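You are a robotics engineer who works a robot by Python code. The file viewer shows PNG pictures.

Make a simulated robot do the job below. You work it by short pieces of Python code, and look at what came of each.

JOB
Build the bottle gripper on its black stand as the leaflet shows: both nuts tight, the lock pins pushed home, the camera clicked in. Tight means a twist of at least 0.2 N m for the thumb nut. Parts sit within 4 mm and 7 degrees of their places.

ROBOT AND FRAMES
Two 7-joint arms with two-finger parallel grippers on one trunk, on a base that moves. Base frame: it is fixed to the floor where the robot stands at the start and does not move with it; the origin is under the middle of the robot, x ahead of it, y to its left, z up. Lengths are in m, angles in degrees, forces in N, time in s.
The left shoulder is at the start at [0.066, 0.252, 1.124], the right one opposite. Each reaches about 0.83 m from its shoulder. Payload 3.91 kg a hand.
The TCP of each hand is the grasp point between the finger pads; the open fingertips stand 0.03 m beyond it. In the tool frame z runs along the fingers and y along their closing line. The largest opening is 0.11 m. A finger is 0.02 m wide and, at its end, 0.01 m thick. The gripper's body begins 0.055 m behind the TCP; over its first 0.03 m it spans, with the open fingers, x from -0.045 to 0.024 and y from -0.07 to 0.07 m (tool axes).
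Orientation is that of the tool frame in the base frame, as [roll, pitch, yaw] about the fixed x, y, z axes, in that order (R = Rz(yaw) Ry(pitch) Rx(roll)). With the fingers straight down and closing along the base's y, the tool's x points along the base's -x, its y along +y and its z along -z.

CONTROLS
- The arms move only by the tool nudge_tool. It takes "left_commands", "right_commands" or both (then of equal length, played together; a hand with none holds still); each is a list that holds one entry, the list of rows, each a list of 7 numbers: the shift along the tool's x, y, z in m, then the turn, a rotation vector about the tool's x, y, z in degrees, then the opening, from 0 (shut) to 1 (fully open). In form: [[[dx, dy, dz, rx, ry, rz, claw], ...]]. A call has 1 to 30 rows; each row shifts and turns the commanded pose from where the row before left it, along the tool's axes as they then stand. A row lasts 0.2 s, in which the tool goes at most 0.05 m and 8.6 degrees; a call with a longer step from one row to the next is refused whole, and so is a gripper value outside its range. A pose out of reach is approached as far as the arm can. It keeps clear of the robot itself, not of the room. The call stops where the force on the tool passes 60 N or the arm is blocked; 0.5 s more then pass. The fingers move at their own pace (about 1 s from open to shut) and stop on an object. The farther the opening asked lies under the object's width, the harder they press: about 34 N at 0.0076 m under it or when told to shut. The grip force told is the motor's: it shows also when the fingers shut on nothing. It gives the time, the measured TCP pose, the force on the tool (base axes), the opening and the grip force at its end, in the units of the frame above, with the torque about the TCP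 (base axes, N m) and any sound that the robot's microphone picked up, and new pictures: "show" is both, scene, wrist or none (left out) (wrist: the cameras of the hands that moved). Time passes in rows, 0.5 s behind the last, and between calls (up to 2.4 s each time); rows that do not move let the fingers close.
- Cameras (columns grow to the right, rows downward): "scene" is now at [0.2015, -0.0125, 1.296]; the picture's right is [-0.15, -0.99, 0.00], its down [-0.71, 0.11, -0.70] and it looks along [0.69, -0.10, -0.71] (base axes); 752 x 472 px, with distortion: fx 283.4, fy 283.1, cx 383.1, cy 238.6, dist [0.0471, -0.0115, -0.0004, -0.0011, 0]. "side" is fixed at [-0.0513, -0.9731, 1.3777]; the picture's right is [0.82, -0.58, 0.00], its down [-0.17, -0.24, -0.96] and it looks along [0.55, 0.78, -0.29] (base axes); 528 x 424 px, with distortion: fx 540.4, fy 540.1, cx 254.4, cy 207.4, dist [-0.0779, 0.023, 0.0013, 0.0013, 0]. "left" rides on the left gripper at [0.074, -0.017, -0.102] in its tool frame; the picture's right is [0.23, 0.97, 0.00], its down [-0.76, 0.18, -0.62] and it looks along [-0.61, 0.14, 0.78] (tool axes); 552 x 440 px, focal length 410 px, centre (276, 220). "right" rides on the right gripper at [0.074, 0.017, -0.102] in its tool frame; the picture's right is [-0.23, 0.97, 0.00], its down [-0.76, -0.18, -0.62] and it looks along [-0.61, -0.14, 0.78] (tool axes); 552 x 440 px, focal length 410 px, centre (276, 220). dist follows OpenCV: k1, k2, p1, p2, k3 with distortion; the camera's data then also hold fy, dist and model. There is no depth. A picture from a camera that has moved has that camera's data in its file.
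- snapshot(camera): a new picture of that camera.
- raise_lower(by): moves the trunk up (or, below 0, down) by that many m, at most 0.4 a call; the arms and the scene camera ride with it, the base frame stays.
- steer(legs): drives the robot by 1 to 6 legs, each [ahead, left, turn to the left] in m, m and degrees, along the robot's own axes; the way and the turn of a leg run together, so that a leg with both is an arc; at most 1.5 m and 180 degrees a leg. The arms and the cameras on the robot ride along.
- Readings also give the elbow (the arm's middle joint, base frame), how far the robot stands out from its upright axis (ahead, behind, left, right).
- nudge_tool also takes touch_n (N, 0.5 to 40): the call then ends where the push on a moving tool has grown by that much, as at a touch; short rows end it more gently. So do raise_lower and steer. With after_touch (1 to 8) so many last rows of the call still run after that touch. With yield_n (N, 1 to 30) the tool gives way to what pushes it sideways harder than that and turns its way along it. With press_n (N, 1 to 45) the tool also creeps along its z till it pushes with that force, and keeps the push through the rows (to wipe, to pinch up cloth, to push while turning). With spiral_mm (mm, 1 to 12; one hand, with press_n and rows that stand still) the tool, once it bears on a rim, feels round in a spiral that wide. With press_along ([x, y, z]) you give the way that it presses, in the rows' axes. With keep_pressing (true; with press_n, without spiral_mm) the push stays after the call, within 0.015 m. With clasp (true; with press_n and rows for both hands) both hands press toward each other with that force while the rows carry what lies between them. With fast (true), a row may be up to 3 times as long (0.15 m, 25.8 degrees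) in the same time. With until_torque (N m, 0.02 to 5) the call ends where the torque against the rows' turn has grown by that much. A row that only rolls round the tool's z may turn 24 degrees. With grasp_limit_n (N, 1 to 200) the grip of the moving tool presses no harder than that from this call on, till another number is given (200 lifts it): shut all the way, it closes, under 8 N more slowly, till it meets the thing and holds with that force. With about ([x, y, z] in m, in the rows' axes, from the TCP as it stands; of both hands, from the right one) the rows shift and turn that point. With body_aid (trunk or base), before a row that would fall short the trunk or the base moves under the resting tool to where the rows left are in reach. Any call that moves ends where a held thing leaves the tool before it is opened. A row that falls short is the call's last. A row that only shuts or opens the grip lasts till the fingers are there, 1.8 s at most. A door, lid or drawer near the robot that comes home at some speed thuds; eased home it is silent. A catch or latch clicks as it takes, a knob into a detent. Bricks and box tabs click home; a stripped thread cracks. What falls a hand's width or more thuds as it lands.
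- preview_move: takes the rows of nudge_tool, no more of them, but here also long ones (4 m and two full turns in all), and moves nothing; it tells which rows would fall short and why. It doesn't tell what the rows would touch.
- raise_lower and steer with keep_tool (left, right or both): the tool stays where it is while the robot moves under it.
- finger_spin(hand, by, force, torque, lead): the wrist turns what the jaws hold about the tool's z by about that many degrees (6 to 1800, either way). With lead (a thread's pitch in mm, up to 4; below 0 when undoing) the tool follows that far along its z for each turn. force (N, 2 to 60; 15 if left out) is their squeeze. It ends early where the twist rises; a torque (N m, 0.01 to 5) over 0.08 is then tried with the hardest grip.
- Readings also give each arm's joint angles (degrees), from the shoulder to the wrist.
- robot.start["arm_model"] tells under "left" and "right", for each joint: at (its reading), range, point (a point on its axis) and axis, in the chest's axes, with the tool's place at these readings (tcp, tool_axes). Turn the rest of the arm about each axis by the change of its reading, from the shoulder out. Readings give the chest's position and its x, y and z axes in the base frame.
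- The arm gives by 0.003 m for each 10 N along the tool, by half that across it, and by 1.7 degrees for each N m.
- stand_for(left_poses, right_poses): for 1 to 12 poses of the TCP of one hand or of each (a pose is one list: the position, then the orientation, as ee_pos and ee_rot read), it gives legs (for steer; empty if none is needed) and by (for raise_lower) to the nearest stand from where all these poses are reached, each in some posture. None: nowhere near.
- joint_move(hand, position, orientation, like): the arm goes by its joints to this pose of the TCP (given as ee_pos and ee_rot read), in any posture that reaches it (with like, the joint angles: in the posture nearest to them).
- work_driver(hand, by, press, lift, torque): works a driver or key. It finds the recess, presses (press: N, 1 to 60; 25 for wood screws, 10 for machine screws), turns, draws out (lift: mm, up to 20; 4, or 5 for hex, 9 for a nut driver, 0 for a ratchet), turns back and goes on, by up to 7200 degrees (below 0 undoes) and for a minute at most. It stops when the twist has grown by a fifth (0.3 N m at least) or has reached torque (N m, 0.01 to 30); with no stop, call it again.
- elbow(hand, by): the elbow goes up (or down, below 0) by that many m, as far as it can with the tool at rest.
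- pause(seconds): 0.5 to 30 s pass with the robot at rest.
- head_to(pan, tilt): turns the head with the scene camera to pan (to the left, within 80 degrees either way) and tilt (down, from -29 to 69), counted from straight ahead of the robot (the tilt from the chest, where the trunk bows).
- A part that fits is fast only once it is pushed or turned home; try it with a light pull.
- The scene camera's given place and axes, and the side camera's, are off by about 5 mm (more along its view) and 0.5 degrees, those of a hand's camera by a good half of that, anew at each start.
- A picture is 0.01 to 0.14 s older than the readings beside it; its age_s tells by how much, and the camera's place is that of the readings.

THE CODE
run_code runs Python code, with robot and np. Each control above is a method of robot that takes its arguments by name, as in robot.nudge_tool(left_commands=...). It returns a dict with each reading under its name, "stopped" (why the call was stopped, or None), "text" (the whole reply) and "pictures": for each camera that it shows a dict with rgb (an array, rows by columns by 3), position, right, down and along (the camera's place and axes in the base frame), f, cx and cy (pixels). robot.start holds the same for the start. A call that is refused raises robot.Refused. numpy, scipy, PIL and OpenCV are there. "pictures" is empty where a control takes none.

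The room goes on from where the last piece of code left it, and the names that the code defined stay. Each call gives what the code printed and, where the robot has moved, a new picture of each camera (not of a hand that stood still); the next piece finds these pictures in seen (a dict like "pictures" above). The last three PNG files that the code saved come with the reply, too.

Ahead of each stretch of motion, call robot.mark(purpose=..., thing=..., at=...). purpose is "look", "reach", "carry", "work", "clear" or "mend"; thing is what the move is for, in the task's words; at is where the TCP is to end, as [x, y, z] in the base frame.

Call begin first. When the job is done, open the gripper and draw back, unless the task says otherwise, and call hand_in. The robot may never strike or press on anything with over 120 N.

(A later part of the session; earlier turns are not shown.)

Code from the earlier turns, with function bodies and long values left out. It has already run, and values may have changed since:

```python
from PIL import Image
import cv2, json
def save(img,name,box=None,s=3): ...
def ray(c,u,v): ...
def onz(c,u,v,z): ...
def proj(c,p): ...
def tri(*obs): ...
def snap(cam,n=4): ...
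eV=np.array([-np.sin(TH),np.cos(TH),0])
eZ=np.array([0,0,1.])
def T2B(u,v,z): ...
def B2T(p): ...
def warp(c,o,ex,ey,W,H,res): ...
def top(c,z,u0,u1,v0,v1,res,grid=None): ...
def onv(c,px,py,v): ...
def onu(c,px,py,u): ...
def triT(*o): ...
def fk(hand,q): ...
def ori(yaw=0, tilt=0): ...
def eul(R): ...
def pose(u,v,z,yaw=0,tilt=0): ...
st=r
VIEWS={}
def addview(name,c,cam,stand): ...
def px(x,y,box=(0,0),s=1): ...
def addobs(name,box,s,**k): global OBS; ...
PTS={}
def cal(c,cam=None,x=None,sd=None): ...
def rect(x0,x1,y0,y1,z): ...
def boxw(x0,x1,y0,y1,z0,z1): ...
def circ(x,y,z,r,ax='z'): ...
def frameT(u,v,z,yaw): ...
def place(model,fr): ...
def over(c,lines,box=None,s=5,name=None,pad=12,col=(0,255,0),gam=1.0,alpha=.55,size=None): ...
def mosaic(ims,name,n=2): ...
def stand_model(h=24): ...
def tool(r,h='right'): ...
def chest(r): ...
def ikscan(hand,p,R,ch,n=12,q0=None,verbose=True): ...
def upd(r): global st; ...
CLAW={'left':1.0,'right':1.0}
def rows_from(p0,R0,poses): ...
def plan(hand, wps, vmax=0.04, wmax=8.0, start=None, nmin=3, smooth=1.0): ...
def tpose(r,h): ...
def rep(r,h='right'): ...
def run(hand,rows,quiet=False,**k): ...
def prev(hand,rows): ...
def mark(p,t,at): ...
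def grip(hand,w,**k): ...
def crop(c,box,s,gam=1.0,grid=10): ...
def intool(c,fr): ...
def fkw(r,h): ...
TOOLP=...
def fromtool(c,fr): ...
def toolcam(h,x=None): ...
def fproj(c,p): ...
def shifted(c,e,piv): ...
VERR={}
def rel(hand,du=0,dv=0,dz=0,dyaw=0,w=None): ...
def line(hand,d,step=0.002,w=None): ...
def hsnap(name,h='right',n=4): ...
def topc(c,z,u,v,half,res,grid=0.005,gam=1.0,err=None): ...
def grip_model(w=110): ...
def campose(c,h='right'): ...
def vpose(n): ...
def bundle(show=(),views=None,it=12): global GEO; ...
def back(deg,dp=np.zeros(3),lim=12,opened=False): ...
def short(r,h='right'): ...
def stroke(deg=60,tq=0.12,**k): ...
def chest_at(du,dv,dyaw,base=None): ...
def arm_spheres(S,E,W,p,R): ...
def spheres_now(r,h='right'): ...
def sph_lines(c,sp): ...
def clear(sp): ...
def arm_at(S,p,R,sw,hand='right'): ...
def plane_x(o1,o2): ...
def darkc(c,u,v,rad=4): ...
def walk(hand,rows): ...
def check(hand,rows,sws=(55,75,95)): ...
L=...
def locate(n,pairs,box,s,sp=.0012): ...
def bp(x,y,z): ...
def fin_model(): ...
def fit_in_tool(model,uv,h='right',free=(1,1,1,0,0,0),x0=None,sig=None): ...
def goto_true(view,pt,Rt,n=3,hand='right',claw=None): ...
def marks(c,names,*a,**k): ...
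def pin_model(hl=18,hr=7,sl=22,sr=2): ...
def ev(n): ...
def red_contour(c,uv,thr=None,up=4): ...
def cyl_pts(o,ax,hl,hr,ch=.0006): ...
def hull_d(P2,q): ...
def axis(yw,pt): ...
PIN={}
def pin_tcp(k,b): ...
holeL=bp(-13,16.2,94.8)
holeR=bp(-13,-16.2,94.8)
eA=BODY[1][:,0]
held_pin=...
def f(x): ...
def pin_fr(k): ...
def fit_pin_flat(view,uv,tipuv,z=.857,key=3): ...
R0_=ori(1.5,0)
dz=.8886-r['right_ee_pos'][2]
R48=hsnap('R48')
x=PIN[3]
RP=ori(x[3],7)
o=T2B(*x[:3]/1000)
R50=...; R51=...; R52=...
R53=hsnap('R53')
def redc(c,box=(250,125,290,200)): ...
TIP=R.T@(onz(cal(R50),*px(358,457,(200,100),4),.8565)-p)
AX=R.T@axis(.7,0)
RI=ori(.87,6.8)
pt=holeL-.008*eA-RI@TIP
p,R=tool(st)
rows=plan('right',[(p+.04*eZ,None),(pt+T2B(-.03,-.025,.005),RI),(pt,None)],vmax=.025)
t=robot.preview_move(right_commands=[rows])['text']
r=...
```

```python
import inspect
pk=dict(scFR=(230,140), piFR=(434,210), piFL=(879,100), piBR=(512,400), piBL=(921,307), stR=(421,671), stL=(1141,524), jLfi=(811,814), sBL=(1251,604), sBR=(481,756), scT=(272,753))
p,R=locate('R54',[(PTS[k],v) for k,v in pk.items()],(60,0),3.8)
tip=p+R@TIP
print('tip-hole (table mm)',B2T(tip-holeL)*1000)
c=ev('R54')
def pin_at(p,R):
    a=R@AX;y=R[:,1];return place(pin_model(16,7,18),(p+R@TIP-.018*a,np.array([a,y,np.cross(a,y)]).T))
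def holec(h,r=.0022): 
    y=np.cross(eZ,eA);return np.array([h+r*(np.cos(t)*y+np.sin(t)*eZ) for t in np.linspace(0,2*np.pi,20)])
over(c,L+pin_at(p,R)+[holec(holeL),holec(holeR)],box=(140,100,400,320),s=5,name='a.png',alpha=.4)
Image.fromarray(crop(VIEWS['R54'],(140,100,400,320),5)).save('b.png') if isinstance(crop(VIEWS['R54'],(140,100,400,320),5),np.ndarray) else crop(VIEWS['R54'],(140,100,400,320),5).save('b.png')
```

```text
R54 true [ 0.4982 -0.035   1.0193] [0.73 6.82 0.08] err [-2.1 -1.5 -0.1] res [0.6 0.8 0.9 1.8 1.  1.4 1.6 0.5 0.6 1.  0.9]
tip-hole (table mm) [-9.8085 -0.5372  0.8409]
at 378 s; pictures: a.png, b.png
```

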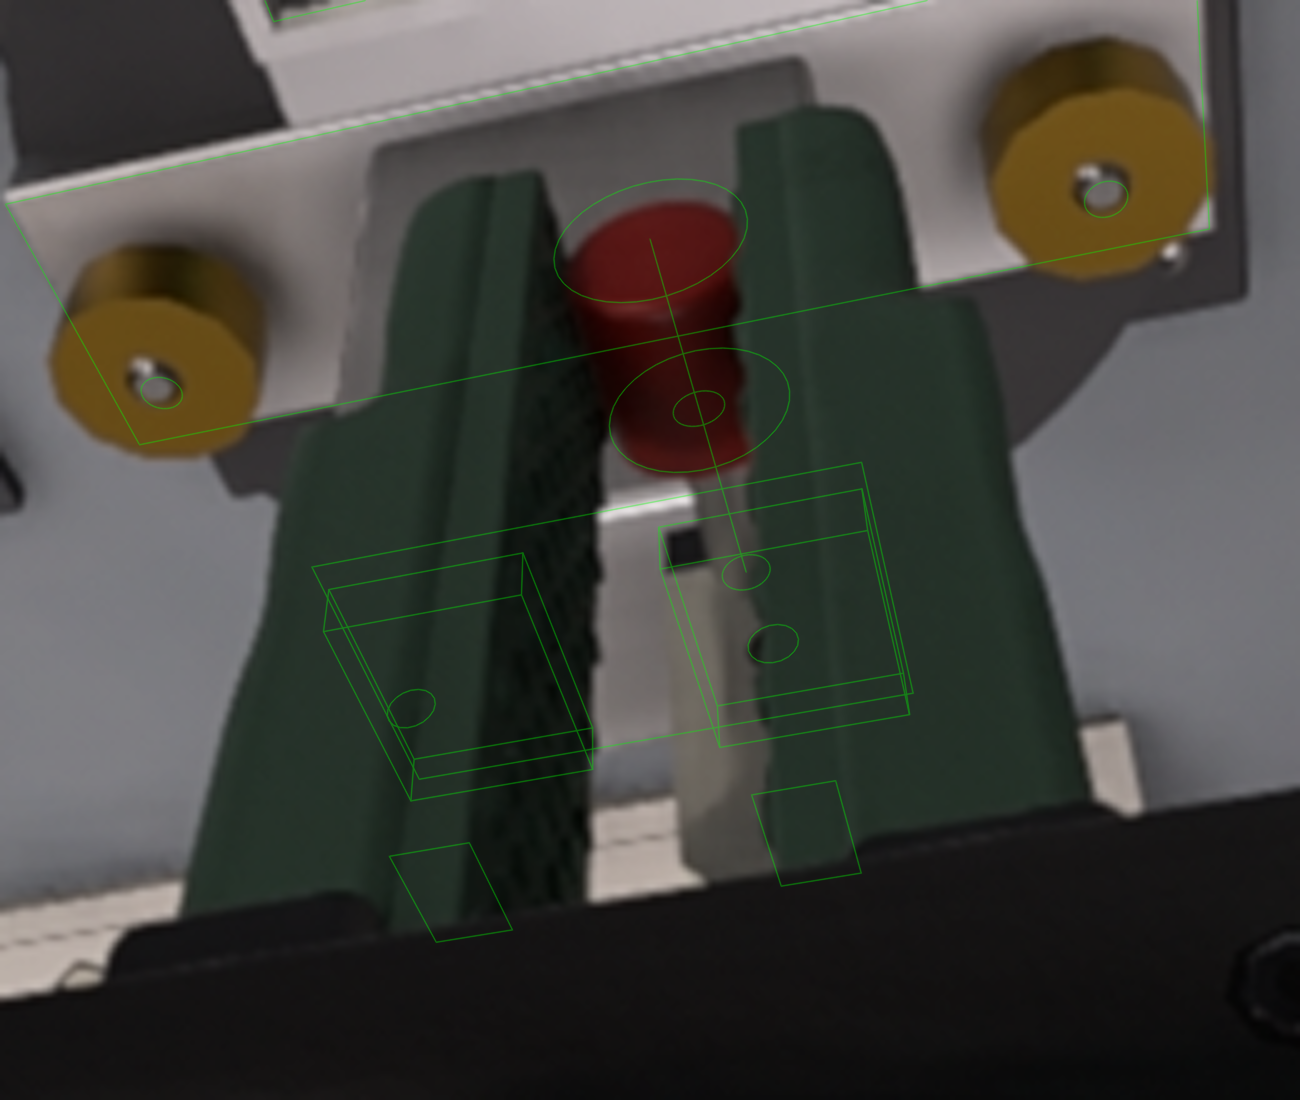

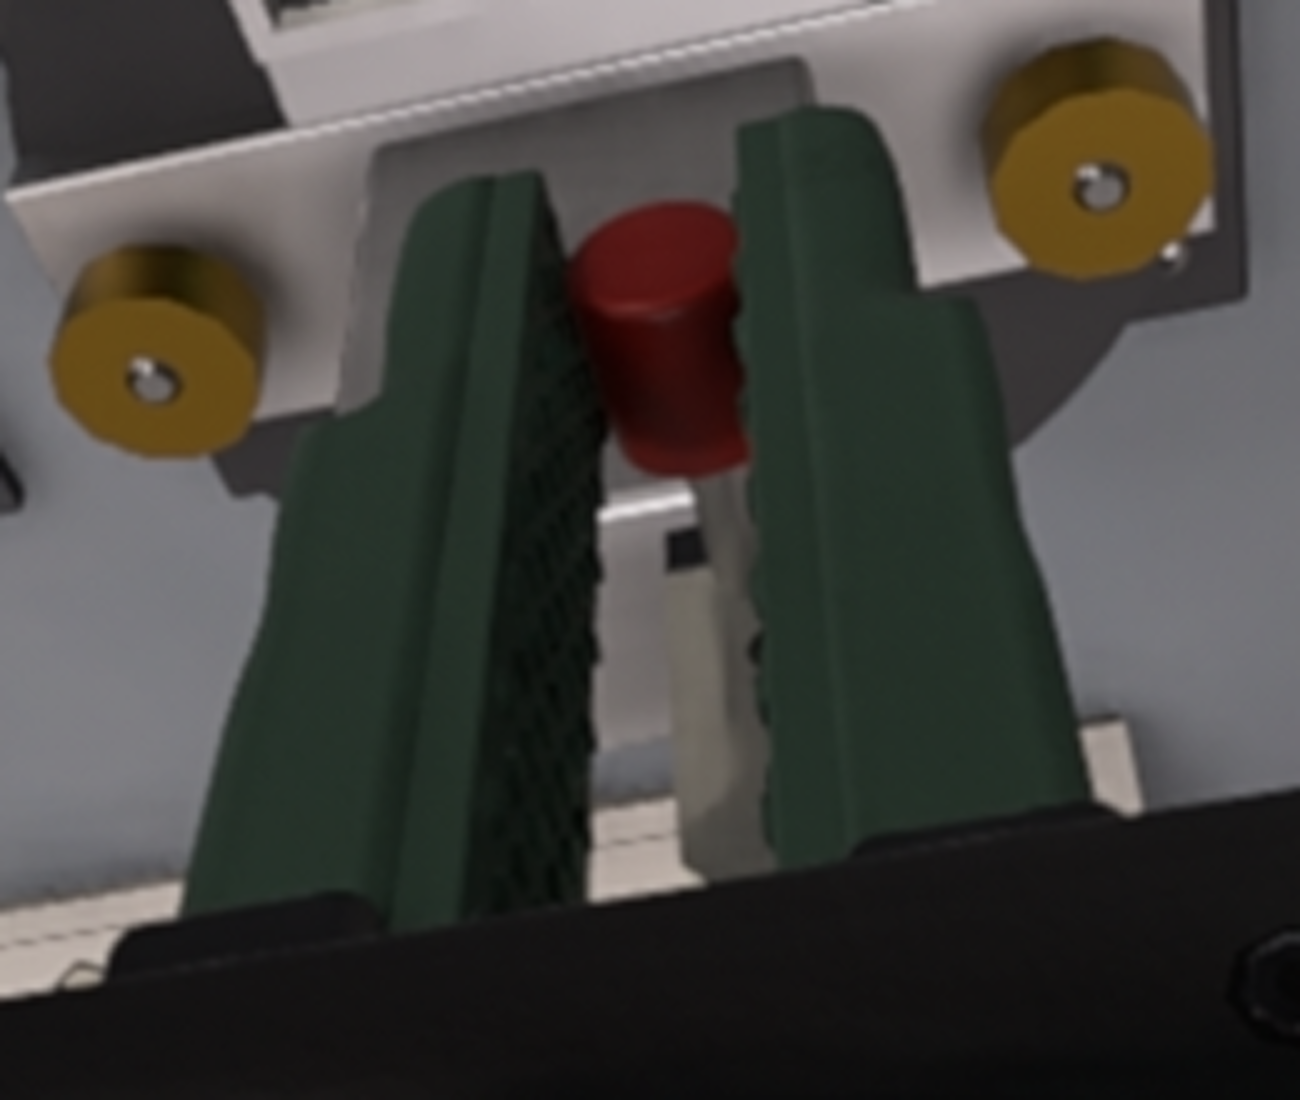

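```python
pt=holeL-0.003*eA-RI@TIP
mark('work','first lock pin',holeL+0.018*eA-RI@TIP)
rows=goto_true('R54',pt,RI,n=3)
d=RI.T@eA
rows+= [[float(x) for x in d*0.0012]+[0,0,0,CLAW['right']] for _ in range(8)]
print(np.round(rows,4)[:4])
r=run('right',rows,touch_n=2.5)
c=hsnap('R55');print(redc(c))
over(ev('R55') if 'R55' in VERR else c,[holec(holeL)],box=(140,100,400,320),s=4,name='a.png',alpha=.3)
```

```text
[[-0.0017  0.0001  0.0004  0.0153  0.0051 -0.0354  0.    ]
 [-0.0033  0.0002  0.0008  0.0306  0.0102 -0.0707  0.    ]
 [-0.0017  0.0001  0.0004  0.0153  0.0051 -0.0354  0.    ]
 [-0.0012  0.      0.0001  0.      0.      0.      0.    ]]
t 379.4 right [ 0.5063 -0.0342  1.0187] [1.1 6.8 0. ] F [-0.7 -1.  -0.1] M [-0.01  0.01 -0.01] w 0.0126 gf 11.2 q [82.0, 42.9, -62.9, 112.9, 71.3, -102.6, 61.6] elb [ 0.33 -0.29  1.13] stop stopped in row 6 (right hand): the force on the tool changed by as much as was asked; the commanded pose now lies on the row's line, as far along as the tool got
    ["right joints allow a turn about the tool's z of: [110.0, -230.0]", "stopped in row 6 (right hand): the force on the tool changed by as much as was asked; the commanded pose now lies on the row's line, as far along as the tool got"]
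[272.7155 166.0262]
at 379 s; pictures: scene, right, side, a.png
```

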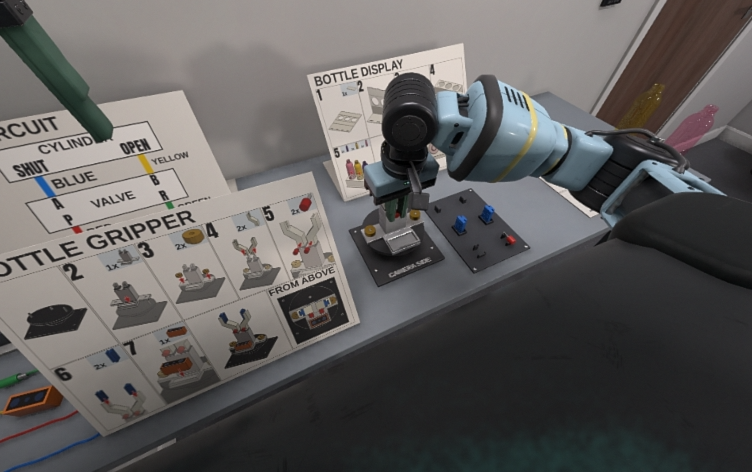

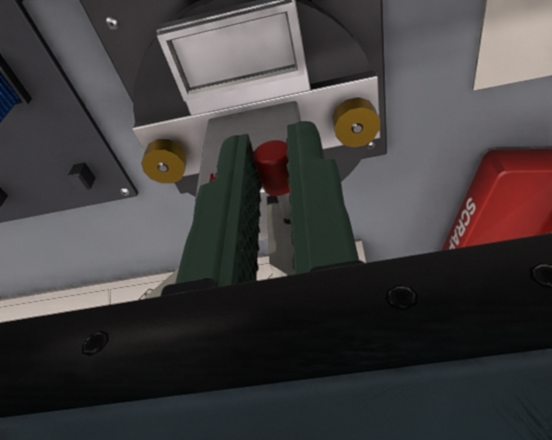

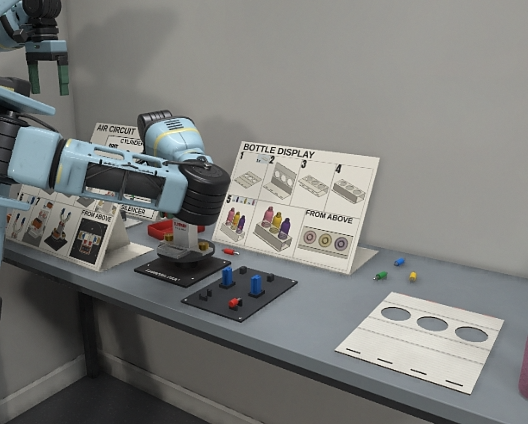

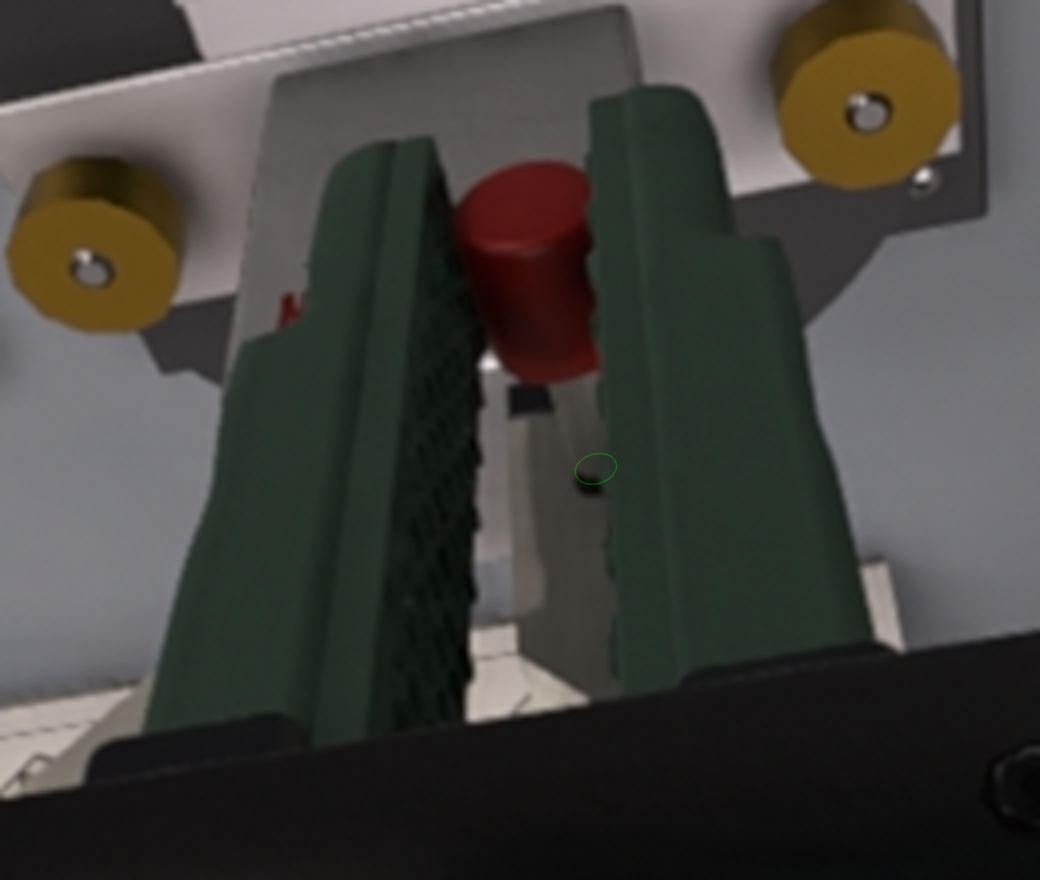

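```python
c=hsnap('R55',n=12)
im=np.asarray(c['rgb']).astype(float)[175:245,250:320]
im=np.clip((im-15)/(130-15),0,1)*255
Image.fromarray(cv2.resize(im.astype(np.uint8),None,fx=14,fy=14,interpolation=cv2.INTER_CUBIC)).save('a.png')
marks(c,['scFR','piFR','piFL','piBR','piBL','stR','stL','jLfi','sBL','sBR','scT'],'b.png',(60,0,400,260),3.8)
```

```text
at 379 s; pictures: a.png, b.png
```

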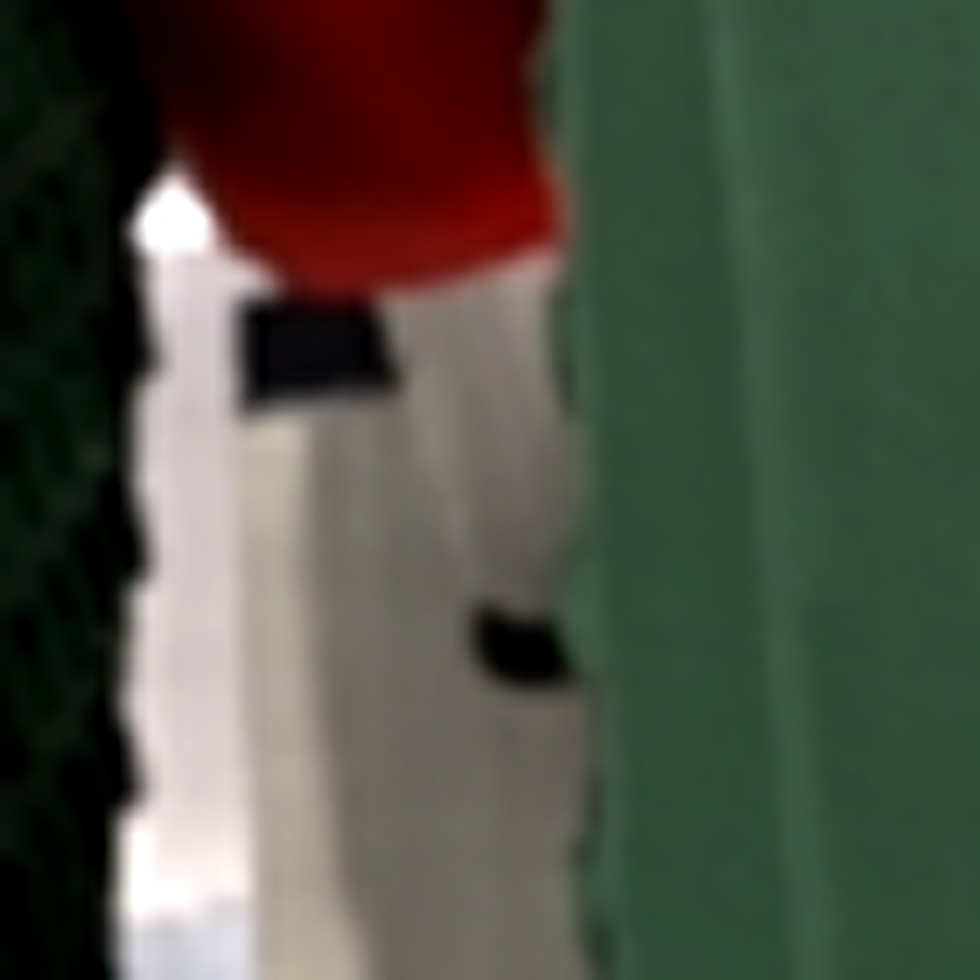

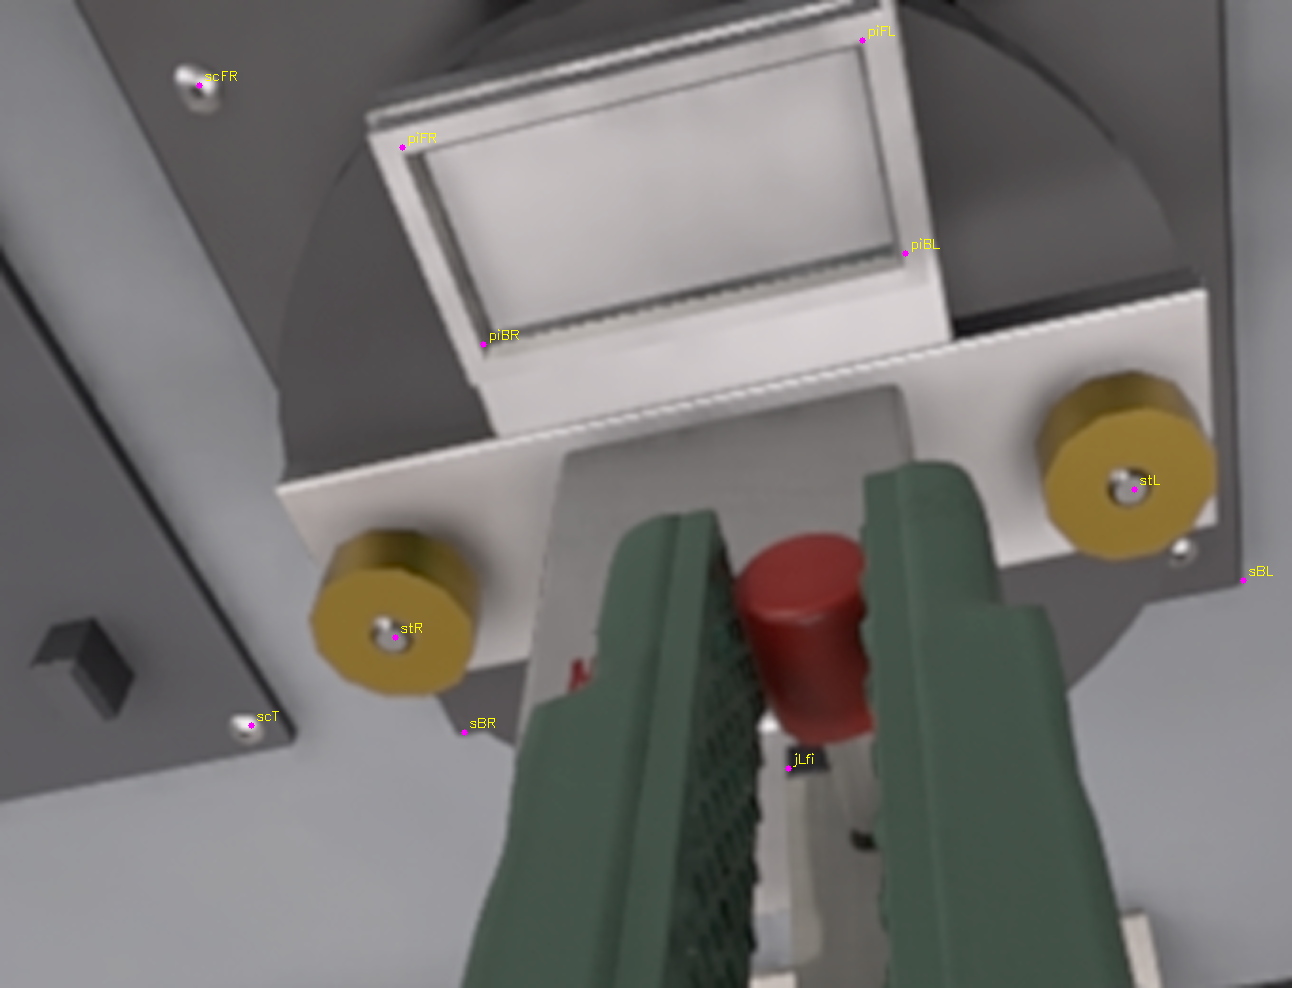

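```python
pk=dict(scFR=(198,90), piFR=(404,153), piFL=(860,42), piBR=(486,354), piBL=(904,258), stR=(390,637), stL=(1128,488), jLfi=(788,776), sBL=(1242,585), sBR=(459,735), scT=(247,729))
p,R=locate('R55',[(PTS[k],v) for k,v in pk.items()],(60,0),3.8)
tip=p+R@TIP
print('tip-hole (table mm)',B2T(tip-holeL)*1000)
c=ev('R55');c2=dict(c);c2['rgb']=np.clip((np.asarray(c['rgb']).astype(float)-15)/115,0,1)*255
a=R@AX;y=R[:,1]
sh=[np.array([tip-.018*a+s*.002*y,tip+s*.002*y]) for s in(1,-1)]
over(c2,pin_at(p,R)+sh+[holec(holeL)],box=(240,130,320,245),s=9,name='a.png',alpha=.5)
```

```text
R55 true [ 0.5058 -0.0341  1.0185] [1.16 6.77 0.1 ] err [-0.5  0.1 -0.2] res [0.3 0.9 0.9 1.7 0.3 1.5 1.7 0.9 0.5 0.8 0.4]
tip-hole (table mm) [-2.2102  0.6234 -0.0226]
at 379 s; pictures: a.png
```

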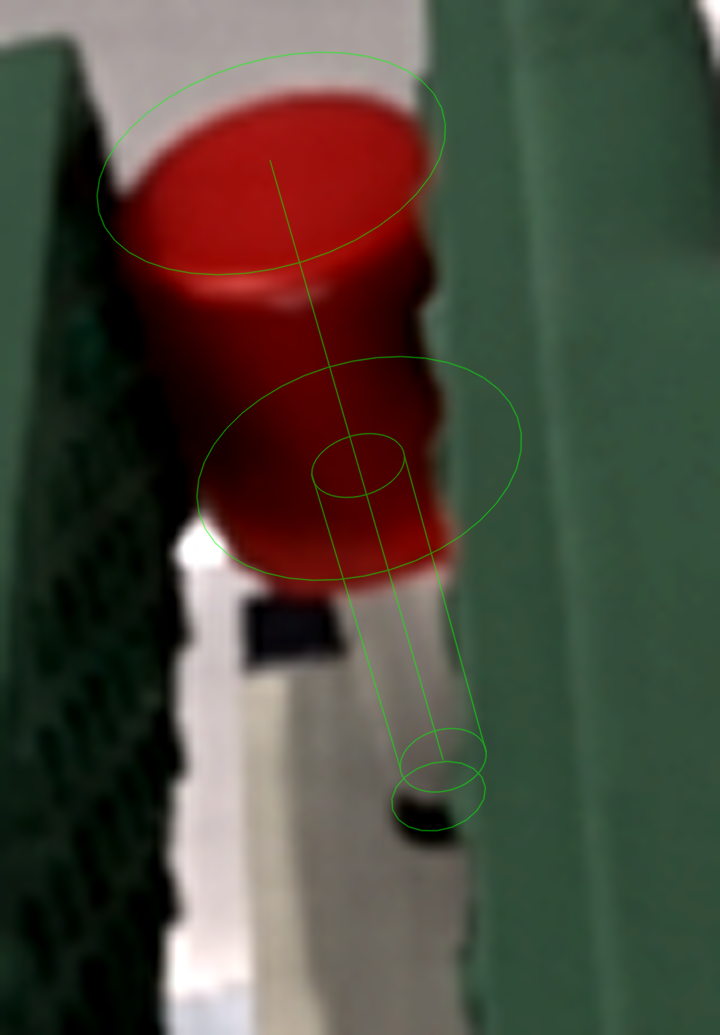

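```python
p0,R0=tool(st,'right')
rows=line('right',0.001*eZ-0.0006*eV,step=.002)
d=R0.T@eA
rows+= [[float(x) for x in d*0.001]+[0,0,0,CLAW['right']] for _ in range(7)]
r=run('right',rows,touch_n=3)
def lookpin(n,box=(240,130,320,245)):
    c=hsnap(n,n=8);print(redc(c))
    im=np.asarray(c['rgb']).astype(float)[box[1]:box[3],box[0]:box[2]]
    im=np.clip((im-15)/(130-15),0,1)*255
    Image.fromarray(cv2.resize(im.astype(np.uint8),None,fx=9,fy=9,interpolation=cv2.INTER_CUBIC)).save('a.png');return c
c=lookpin('R56')
```

```text
t 381.4 right [ 0.5132 -0.035   1.0204] [1.2 6.8 0.1] F [-0.8  0.1 -0.5] M [-0.02  0.01  0.  ] w 0.0126 gf 10.9 q [82.4, 42.4, -62.8, 111.4, 71.4, -102.6, 60.6] elb [ 0.33 -0.29  1.13] stop None
    ["right joints allow a turn about the tool's z of: [110.0, -230.0]"]
[272.6914 165.6992]
at 381 s; pictures: scene, right, side, a.png
```

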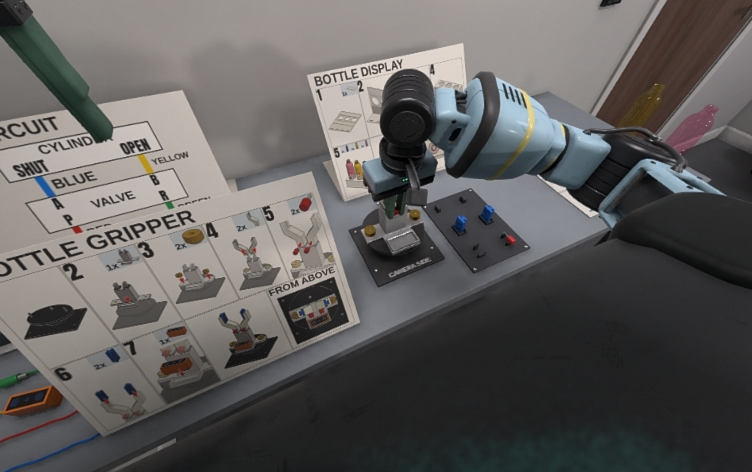

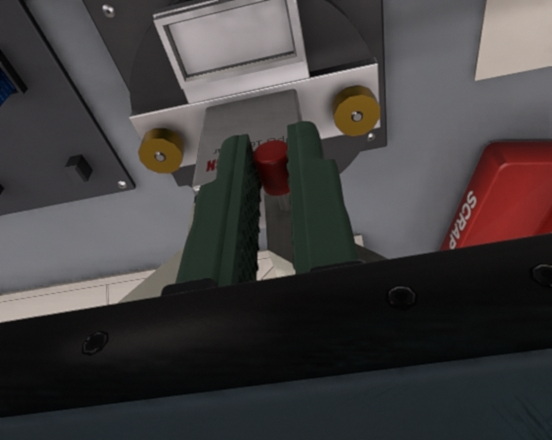

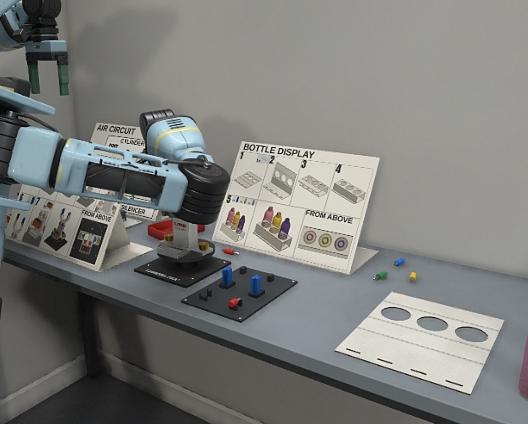

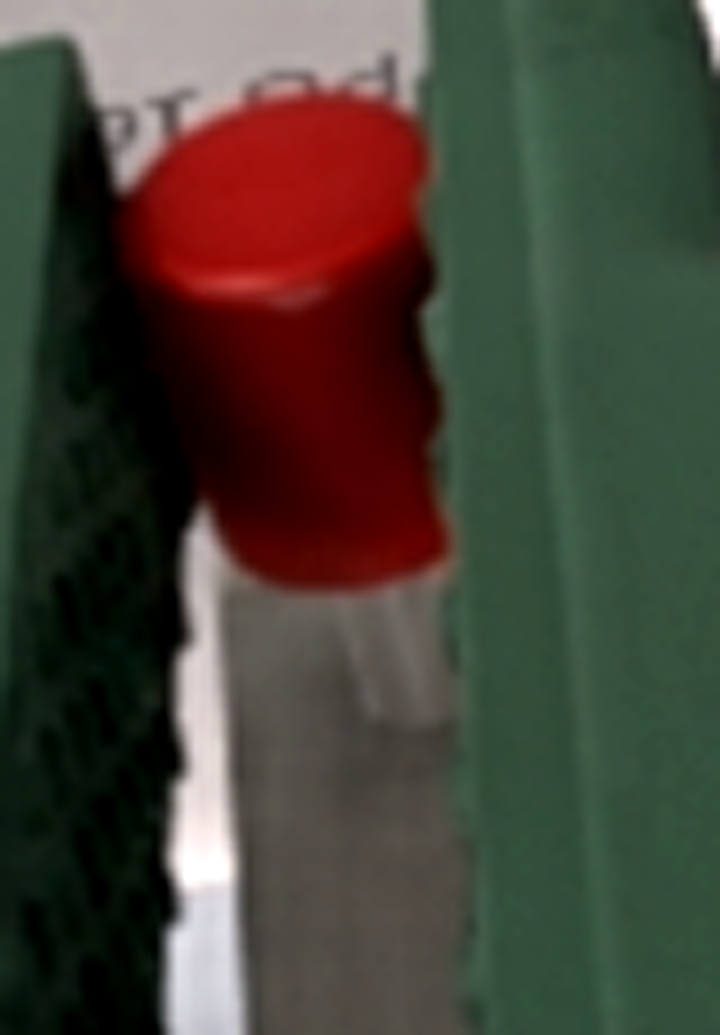

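```python
r=run('right',line('right',0.0135*eA,step=.0012),touch_n=8)
c=lookpin('R57')
```

```text
t 384.1 right [ 0.5244 -0.0338  1.0195] [1.1 6.6 0.1] F [-4.9  0.4 -0.6] M [ 0.05  0.1  -0.03] w 0.0126 gf 10.6 q [82.9, 41.1, -62.9, 108.2, 71.1, -102.5, 58.6] elb [ 0.34 -0.28  1.13] stop None
    ["right joints allow a turn about the tool's z of: [120.0, -230.0]"]
[271.6677 156.6728]
at 384 s; pictures: scene, right, side, a.png
```

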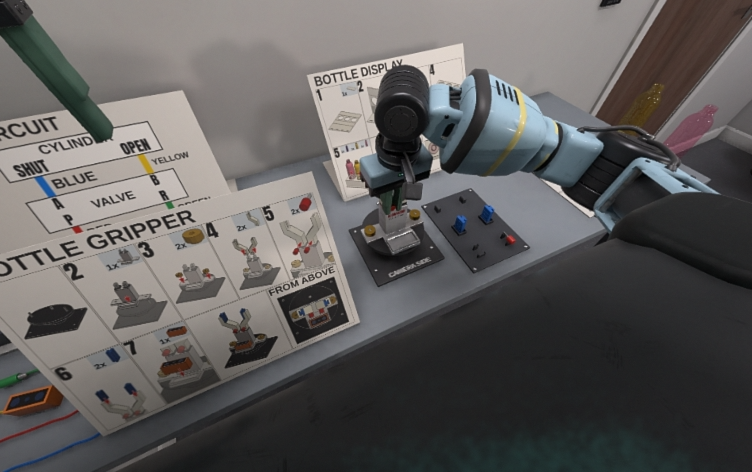

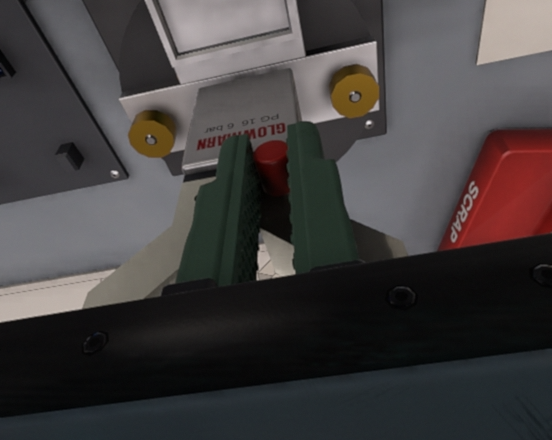

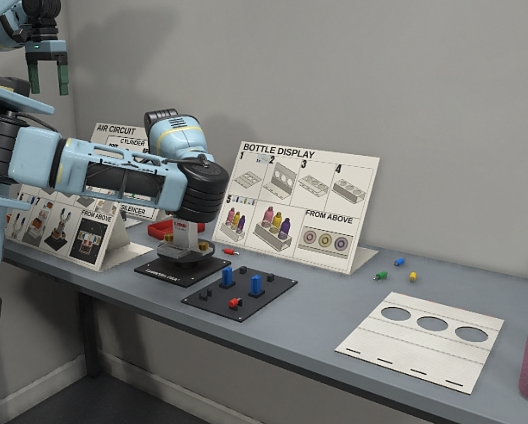

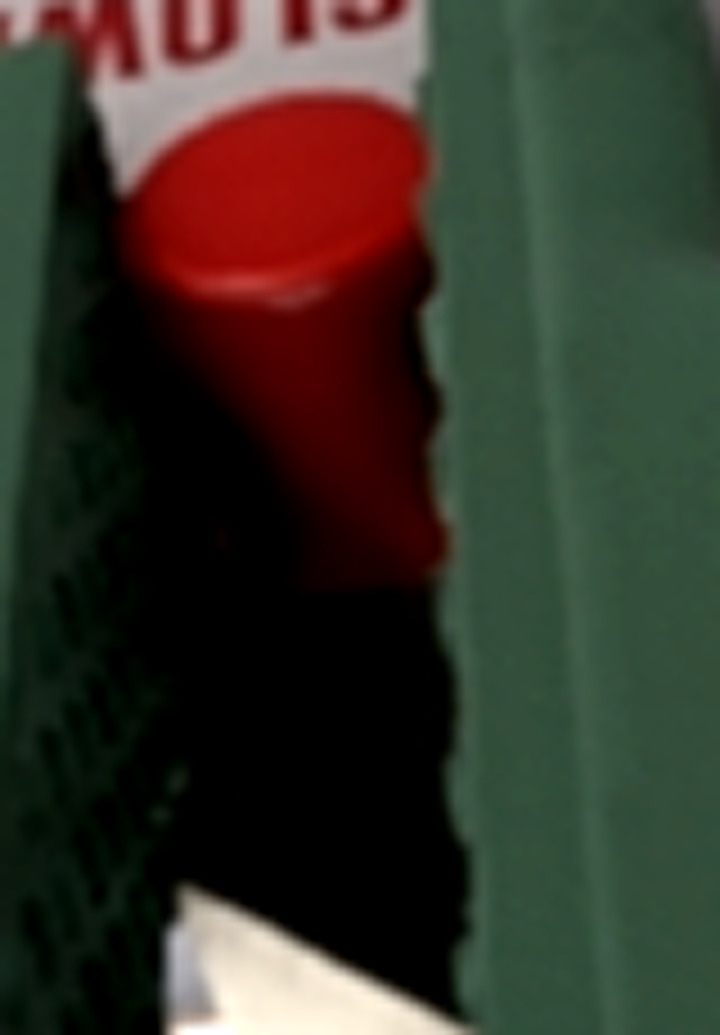

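```python
print(r['text'][-400:])
c=VIEWS['R57']
im=np.asarray(c['rgb']).astype(float)[130:245,240:320]
im=np.clip((im-0)/(45),0,1)*255
Image.fromarray(cv2.resize(im.astype(np.uint8),None,fx=9,fy=9,interpolation=cv2.INTER_CUBIC)).save('a.png')
marks(c,['scFR','piFR','piFL','piBR','piBL','stR','stL','jLfi','sBL','sBR','scT'],'b.png',(60,0,400,260),3.8)
```

```text
6]
right_elbow: [0.4123, -0.1503, 1.1336]
right joints allow a turn about the tool's z of: [120.0, -230.0]
trunk travel left (down, up): [-0.477, 0.038]
robot x, y, heading: [-0.0143, 0.1769, 19.9]
stands out: [0.513, 0.28, 0.474, 0.526]
chest position: [0.0012, 0.181, 1.2279]
chest axes: [[0.9039, 0.3289, -0.2734], [-0.342, 0.9397, -0.0001], [0.2569, 0.0936, 0.9619]]
head pan, tilt: [-25.0, 52.1]
at 384 s; pictures: a.png, b.png
```

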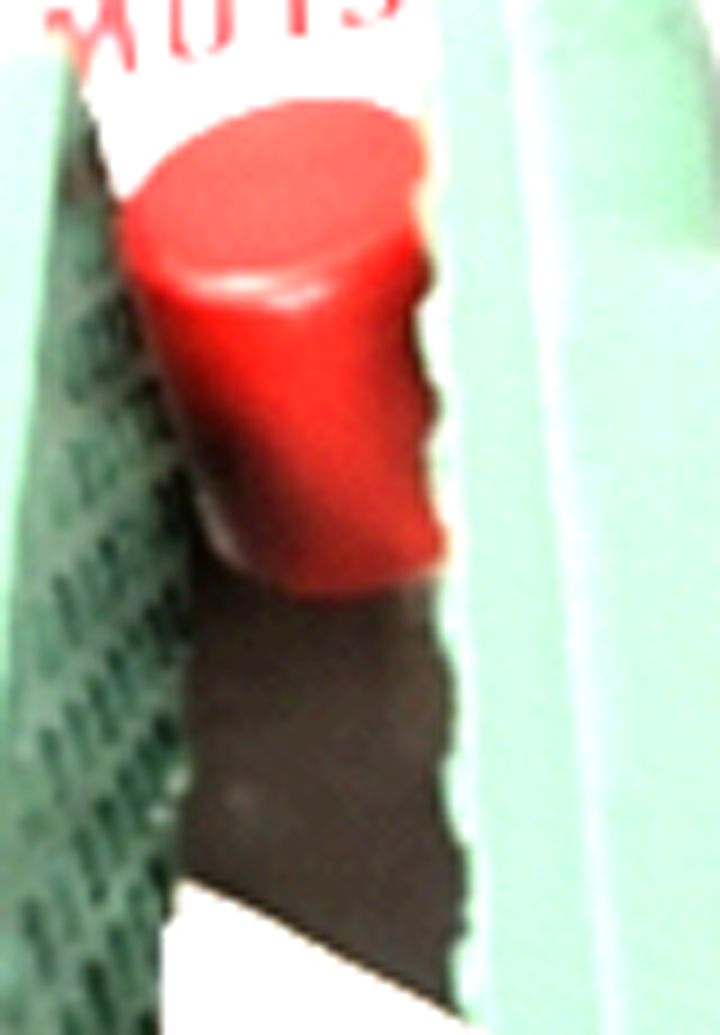

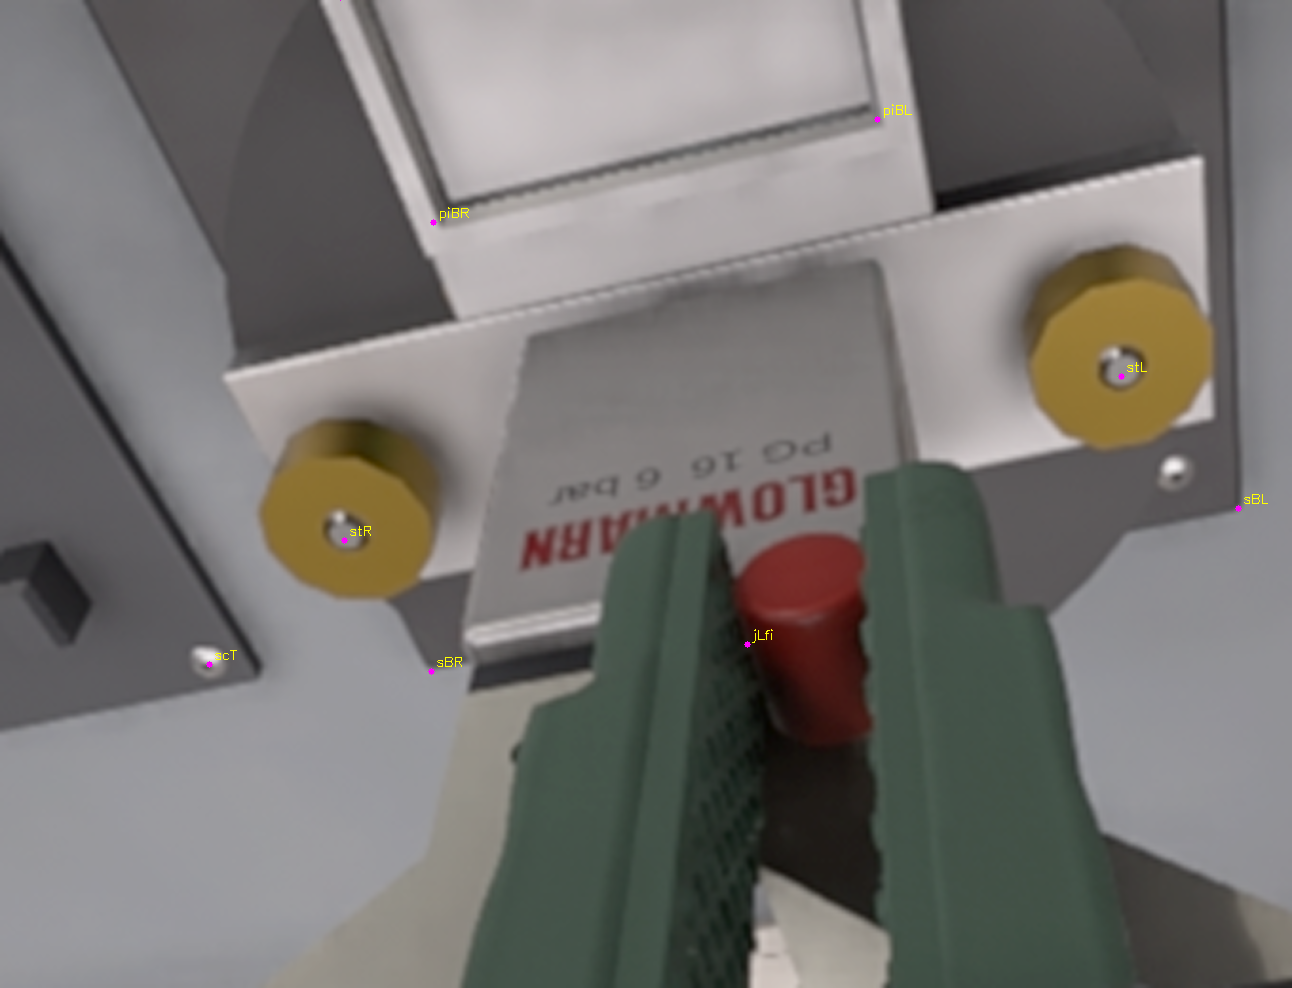

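```python
pk=dict(piBR=(440,224), piBL=(881,121), stR=(345,532), stL=(1121,367), sBL=(1239,509), sBR=(430,669), scT=(208,662))
p,R=locate('R57',[(PTS[k],v) for k,v in pk.items()],(60,0),3.8)
tip=p+R@TIP
print('tip-hole (table mm)',B2T(tip-holeL)*1000)
print(r['text'][:700])
```

```text
R57 true [ 0.5243 -0.0342  1.0204] [1.2  6.55 0.15] err [-0.1 -0.4  0.9] res [1.6 1.1 1.4 1.8 0.7 0.6 0.7]
tip-hole (table mm) [16.1513  0.4919  1.7595]
time: 384.1
left_ee_pos: [0.3234, 0.4515, 1.295]
left_ee_rot: [-180.0, 0.0, -159.9]
left_ft_force: [-0.4, -0.2, -0.1]
left_moment: [-0.02, 0.02, -0.03]
left_grip_width: 0.11
left_finger_force: 0.1
left_joint angles: [127.6, 31.2, -71.9, 96.9, 114.2, -115.3, 74.4]
left_elbow: [0.1444, 0.6572, 1.3415]
right_ee_pos: [0.5046, 0.1467, 1.0195]
right_ee_rot: [179.9, 6.6, -159.0]
right_ft_force: [-4.7, -1.3, -0.6]
right_moment: [0.01, 0.11, -0.03]
right_grip_width: 0.0126
right_finger_force: 10.6
right_joint angles: [82.9, 41.1, -62.9, 108.2, 71.1, -102.5, 58.6]
right_elbow: [0.4123, -0.1503, 1.1336]
right joints allow a turn about the tool's z of: [120.0, -230.0]
trunk travel left (down, up): [-0.4
at 384 s; pictures: none, as the robot has not moved
```

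```python
r=run('right',line('right',0.003*eA,step=.0005),touch_n=9)
def lookpin(n,box=(240,130,320,245),hi=70):
    c=hsnap(n,n=8)
    im=np.asarray(c['rgb']).astype(float)[box[1]:box[3],box[0]:box[2]]
    im=np.clip(im/hi,0,1)*255
    Image.fromarray(cv2.resize(im.astype(np.uint8),None,fx=9,fy=9,interpolation=cv2.INTER_CUBIC)).save('a.png');return c
c=lookpin('R58')
```

```text
t 385.4 right [ 0.5247 -0.0337  1.0196] [ 1.2  6.1 -0. ] F [-10.8  -0.2   0.2] M [ 0.05  0.23 -0.03] w 0.0126 gf 11.2 q [83.1, 40.9, -63.0, 107.7, 71.3, -102.7, 58.5] elb [ 0.34 -0.28  1.13] stop None
    ["right joints allow a turn about the tool's z of: [120.0, -230.0]"]
at 385 s; pictures: scene, side, a.png
```

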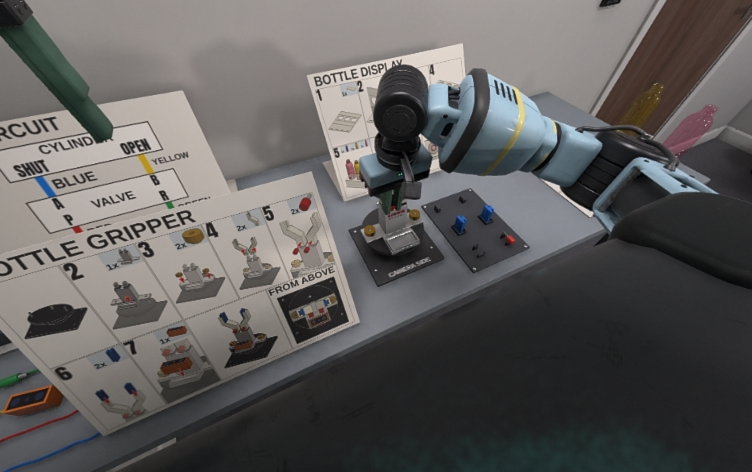

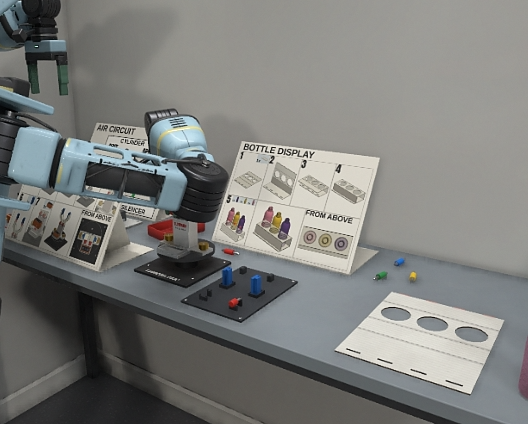

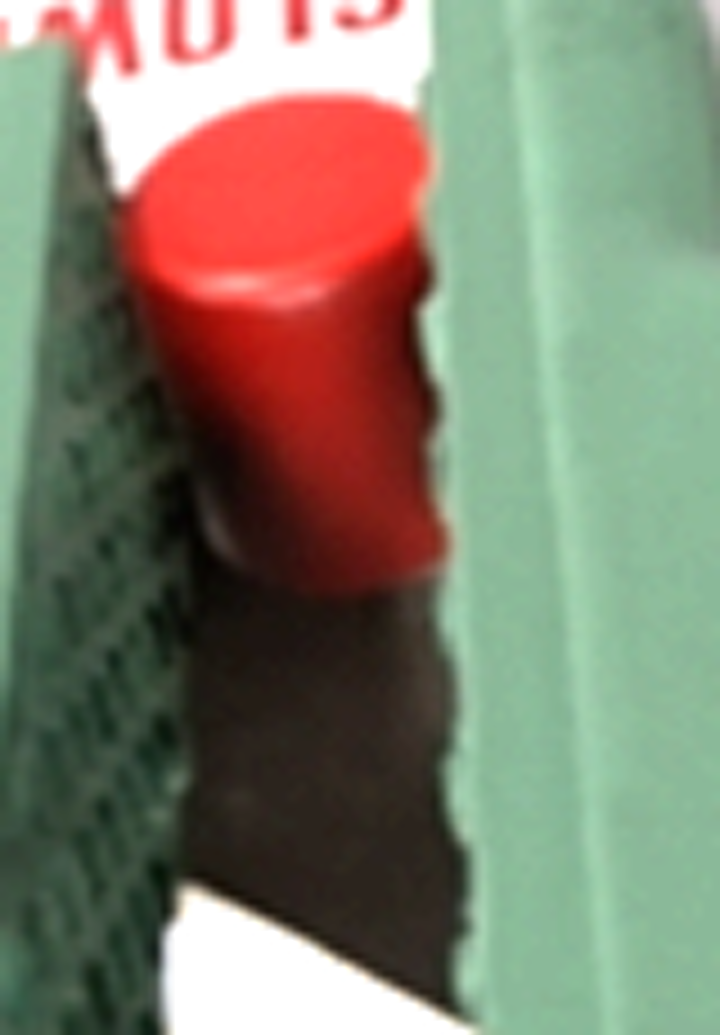

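```python
r=run('right',line('right',-0.0065*eA,step=.0013)+[[0,0,0,0,0,0,CLAW['right']]]*2)
c=lookpin('R59')
def shift(a,b,box):
    A=cv2.cvtColor(np.asarray(VIEWS[a]['rgb']).astype(np.float32),cv2.COLOR_RGB2GRAY)[box[1]:box[3],box[0]:box[2]];B=cv2.cvtColor(np.asarray(VIEWS[b]['rgb']).astype(np.float32),cv2.COLOR_RGB2GRAY)[box[1]:box[3],box[0]:box[2]]
    M=np.eye(2,3,dtype=np.float32);cv2.findTransformECC(A,B,M,cv2.MOTION_TRANSLATION,(3,100,1e-6),None,3);return M[:,2].round(2)
for a,b in (('R57','R58'),('R57','R59')): print(a,b,'pin',shift(a,b,(259,144,284,170)),'jaw',shift(a,b,(175,155,210,190)))
```

```text
t 386.9 right [ 0.5245 -0.0343  1.0187] [1.2 6.8 0.1] F [ 0.9  2.1 -0.4] M [ 0.03 -0.04  0.06] w 0.0126 gf 10.4 q [82.7, 41.4, -62.8, 109.0, 70.9, -102.4, 59.0] elb [ 0.33 -0.28  1.13] stop None
    ['left_mean force: [0.57, -0.17, 0.06]', 'right_mean force: [-0.3, 1.75, -0.53]', "right joints allow a turn about the tool's z of: [120.0, -230.0]"]
R57 R58 pin [-0.3  -0.12] jaw [-0.23  0.02]
R57 R59 pin [-0.23 -0.1 ] jaw [0.53 1.94]
at 387 s; pictures: scene, side, a.png
```

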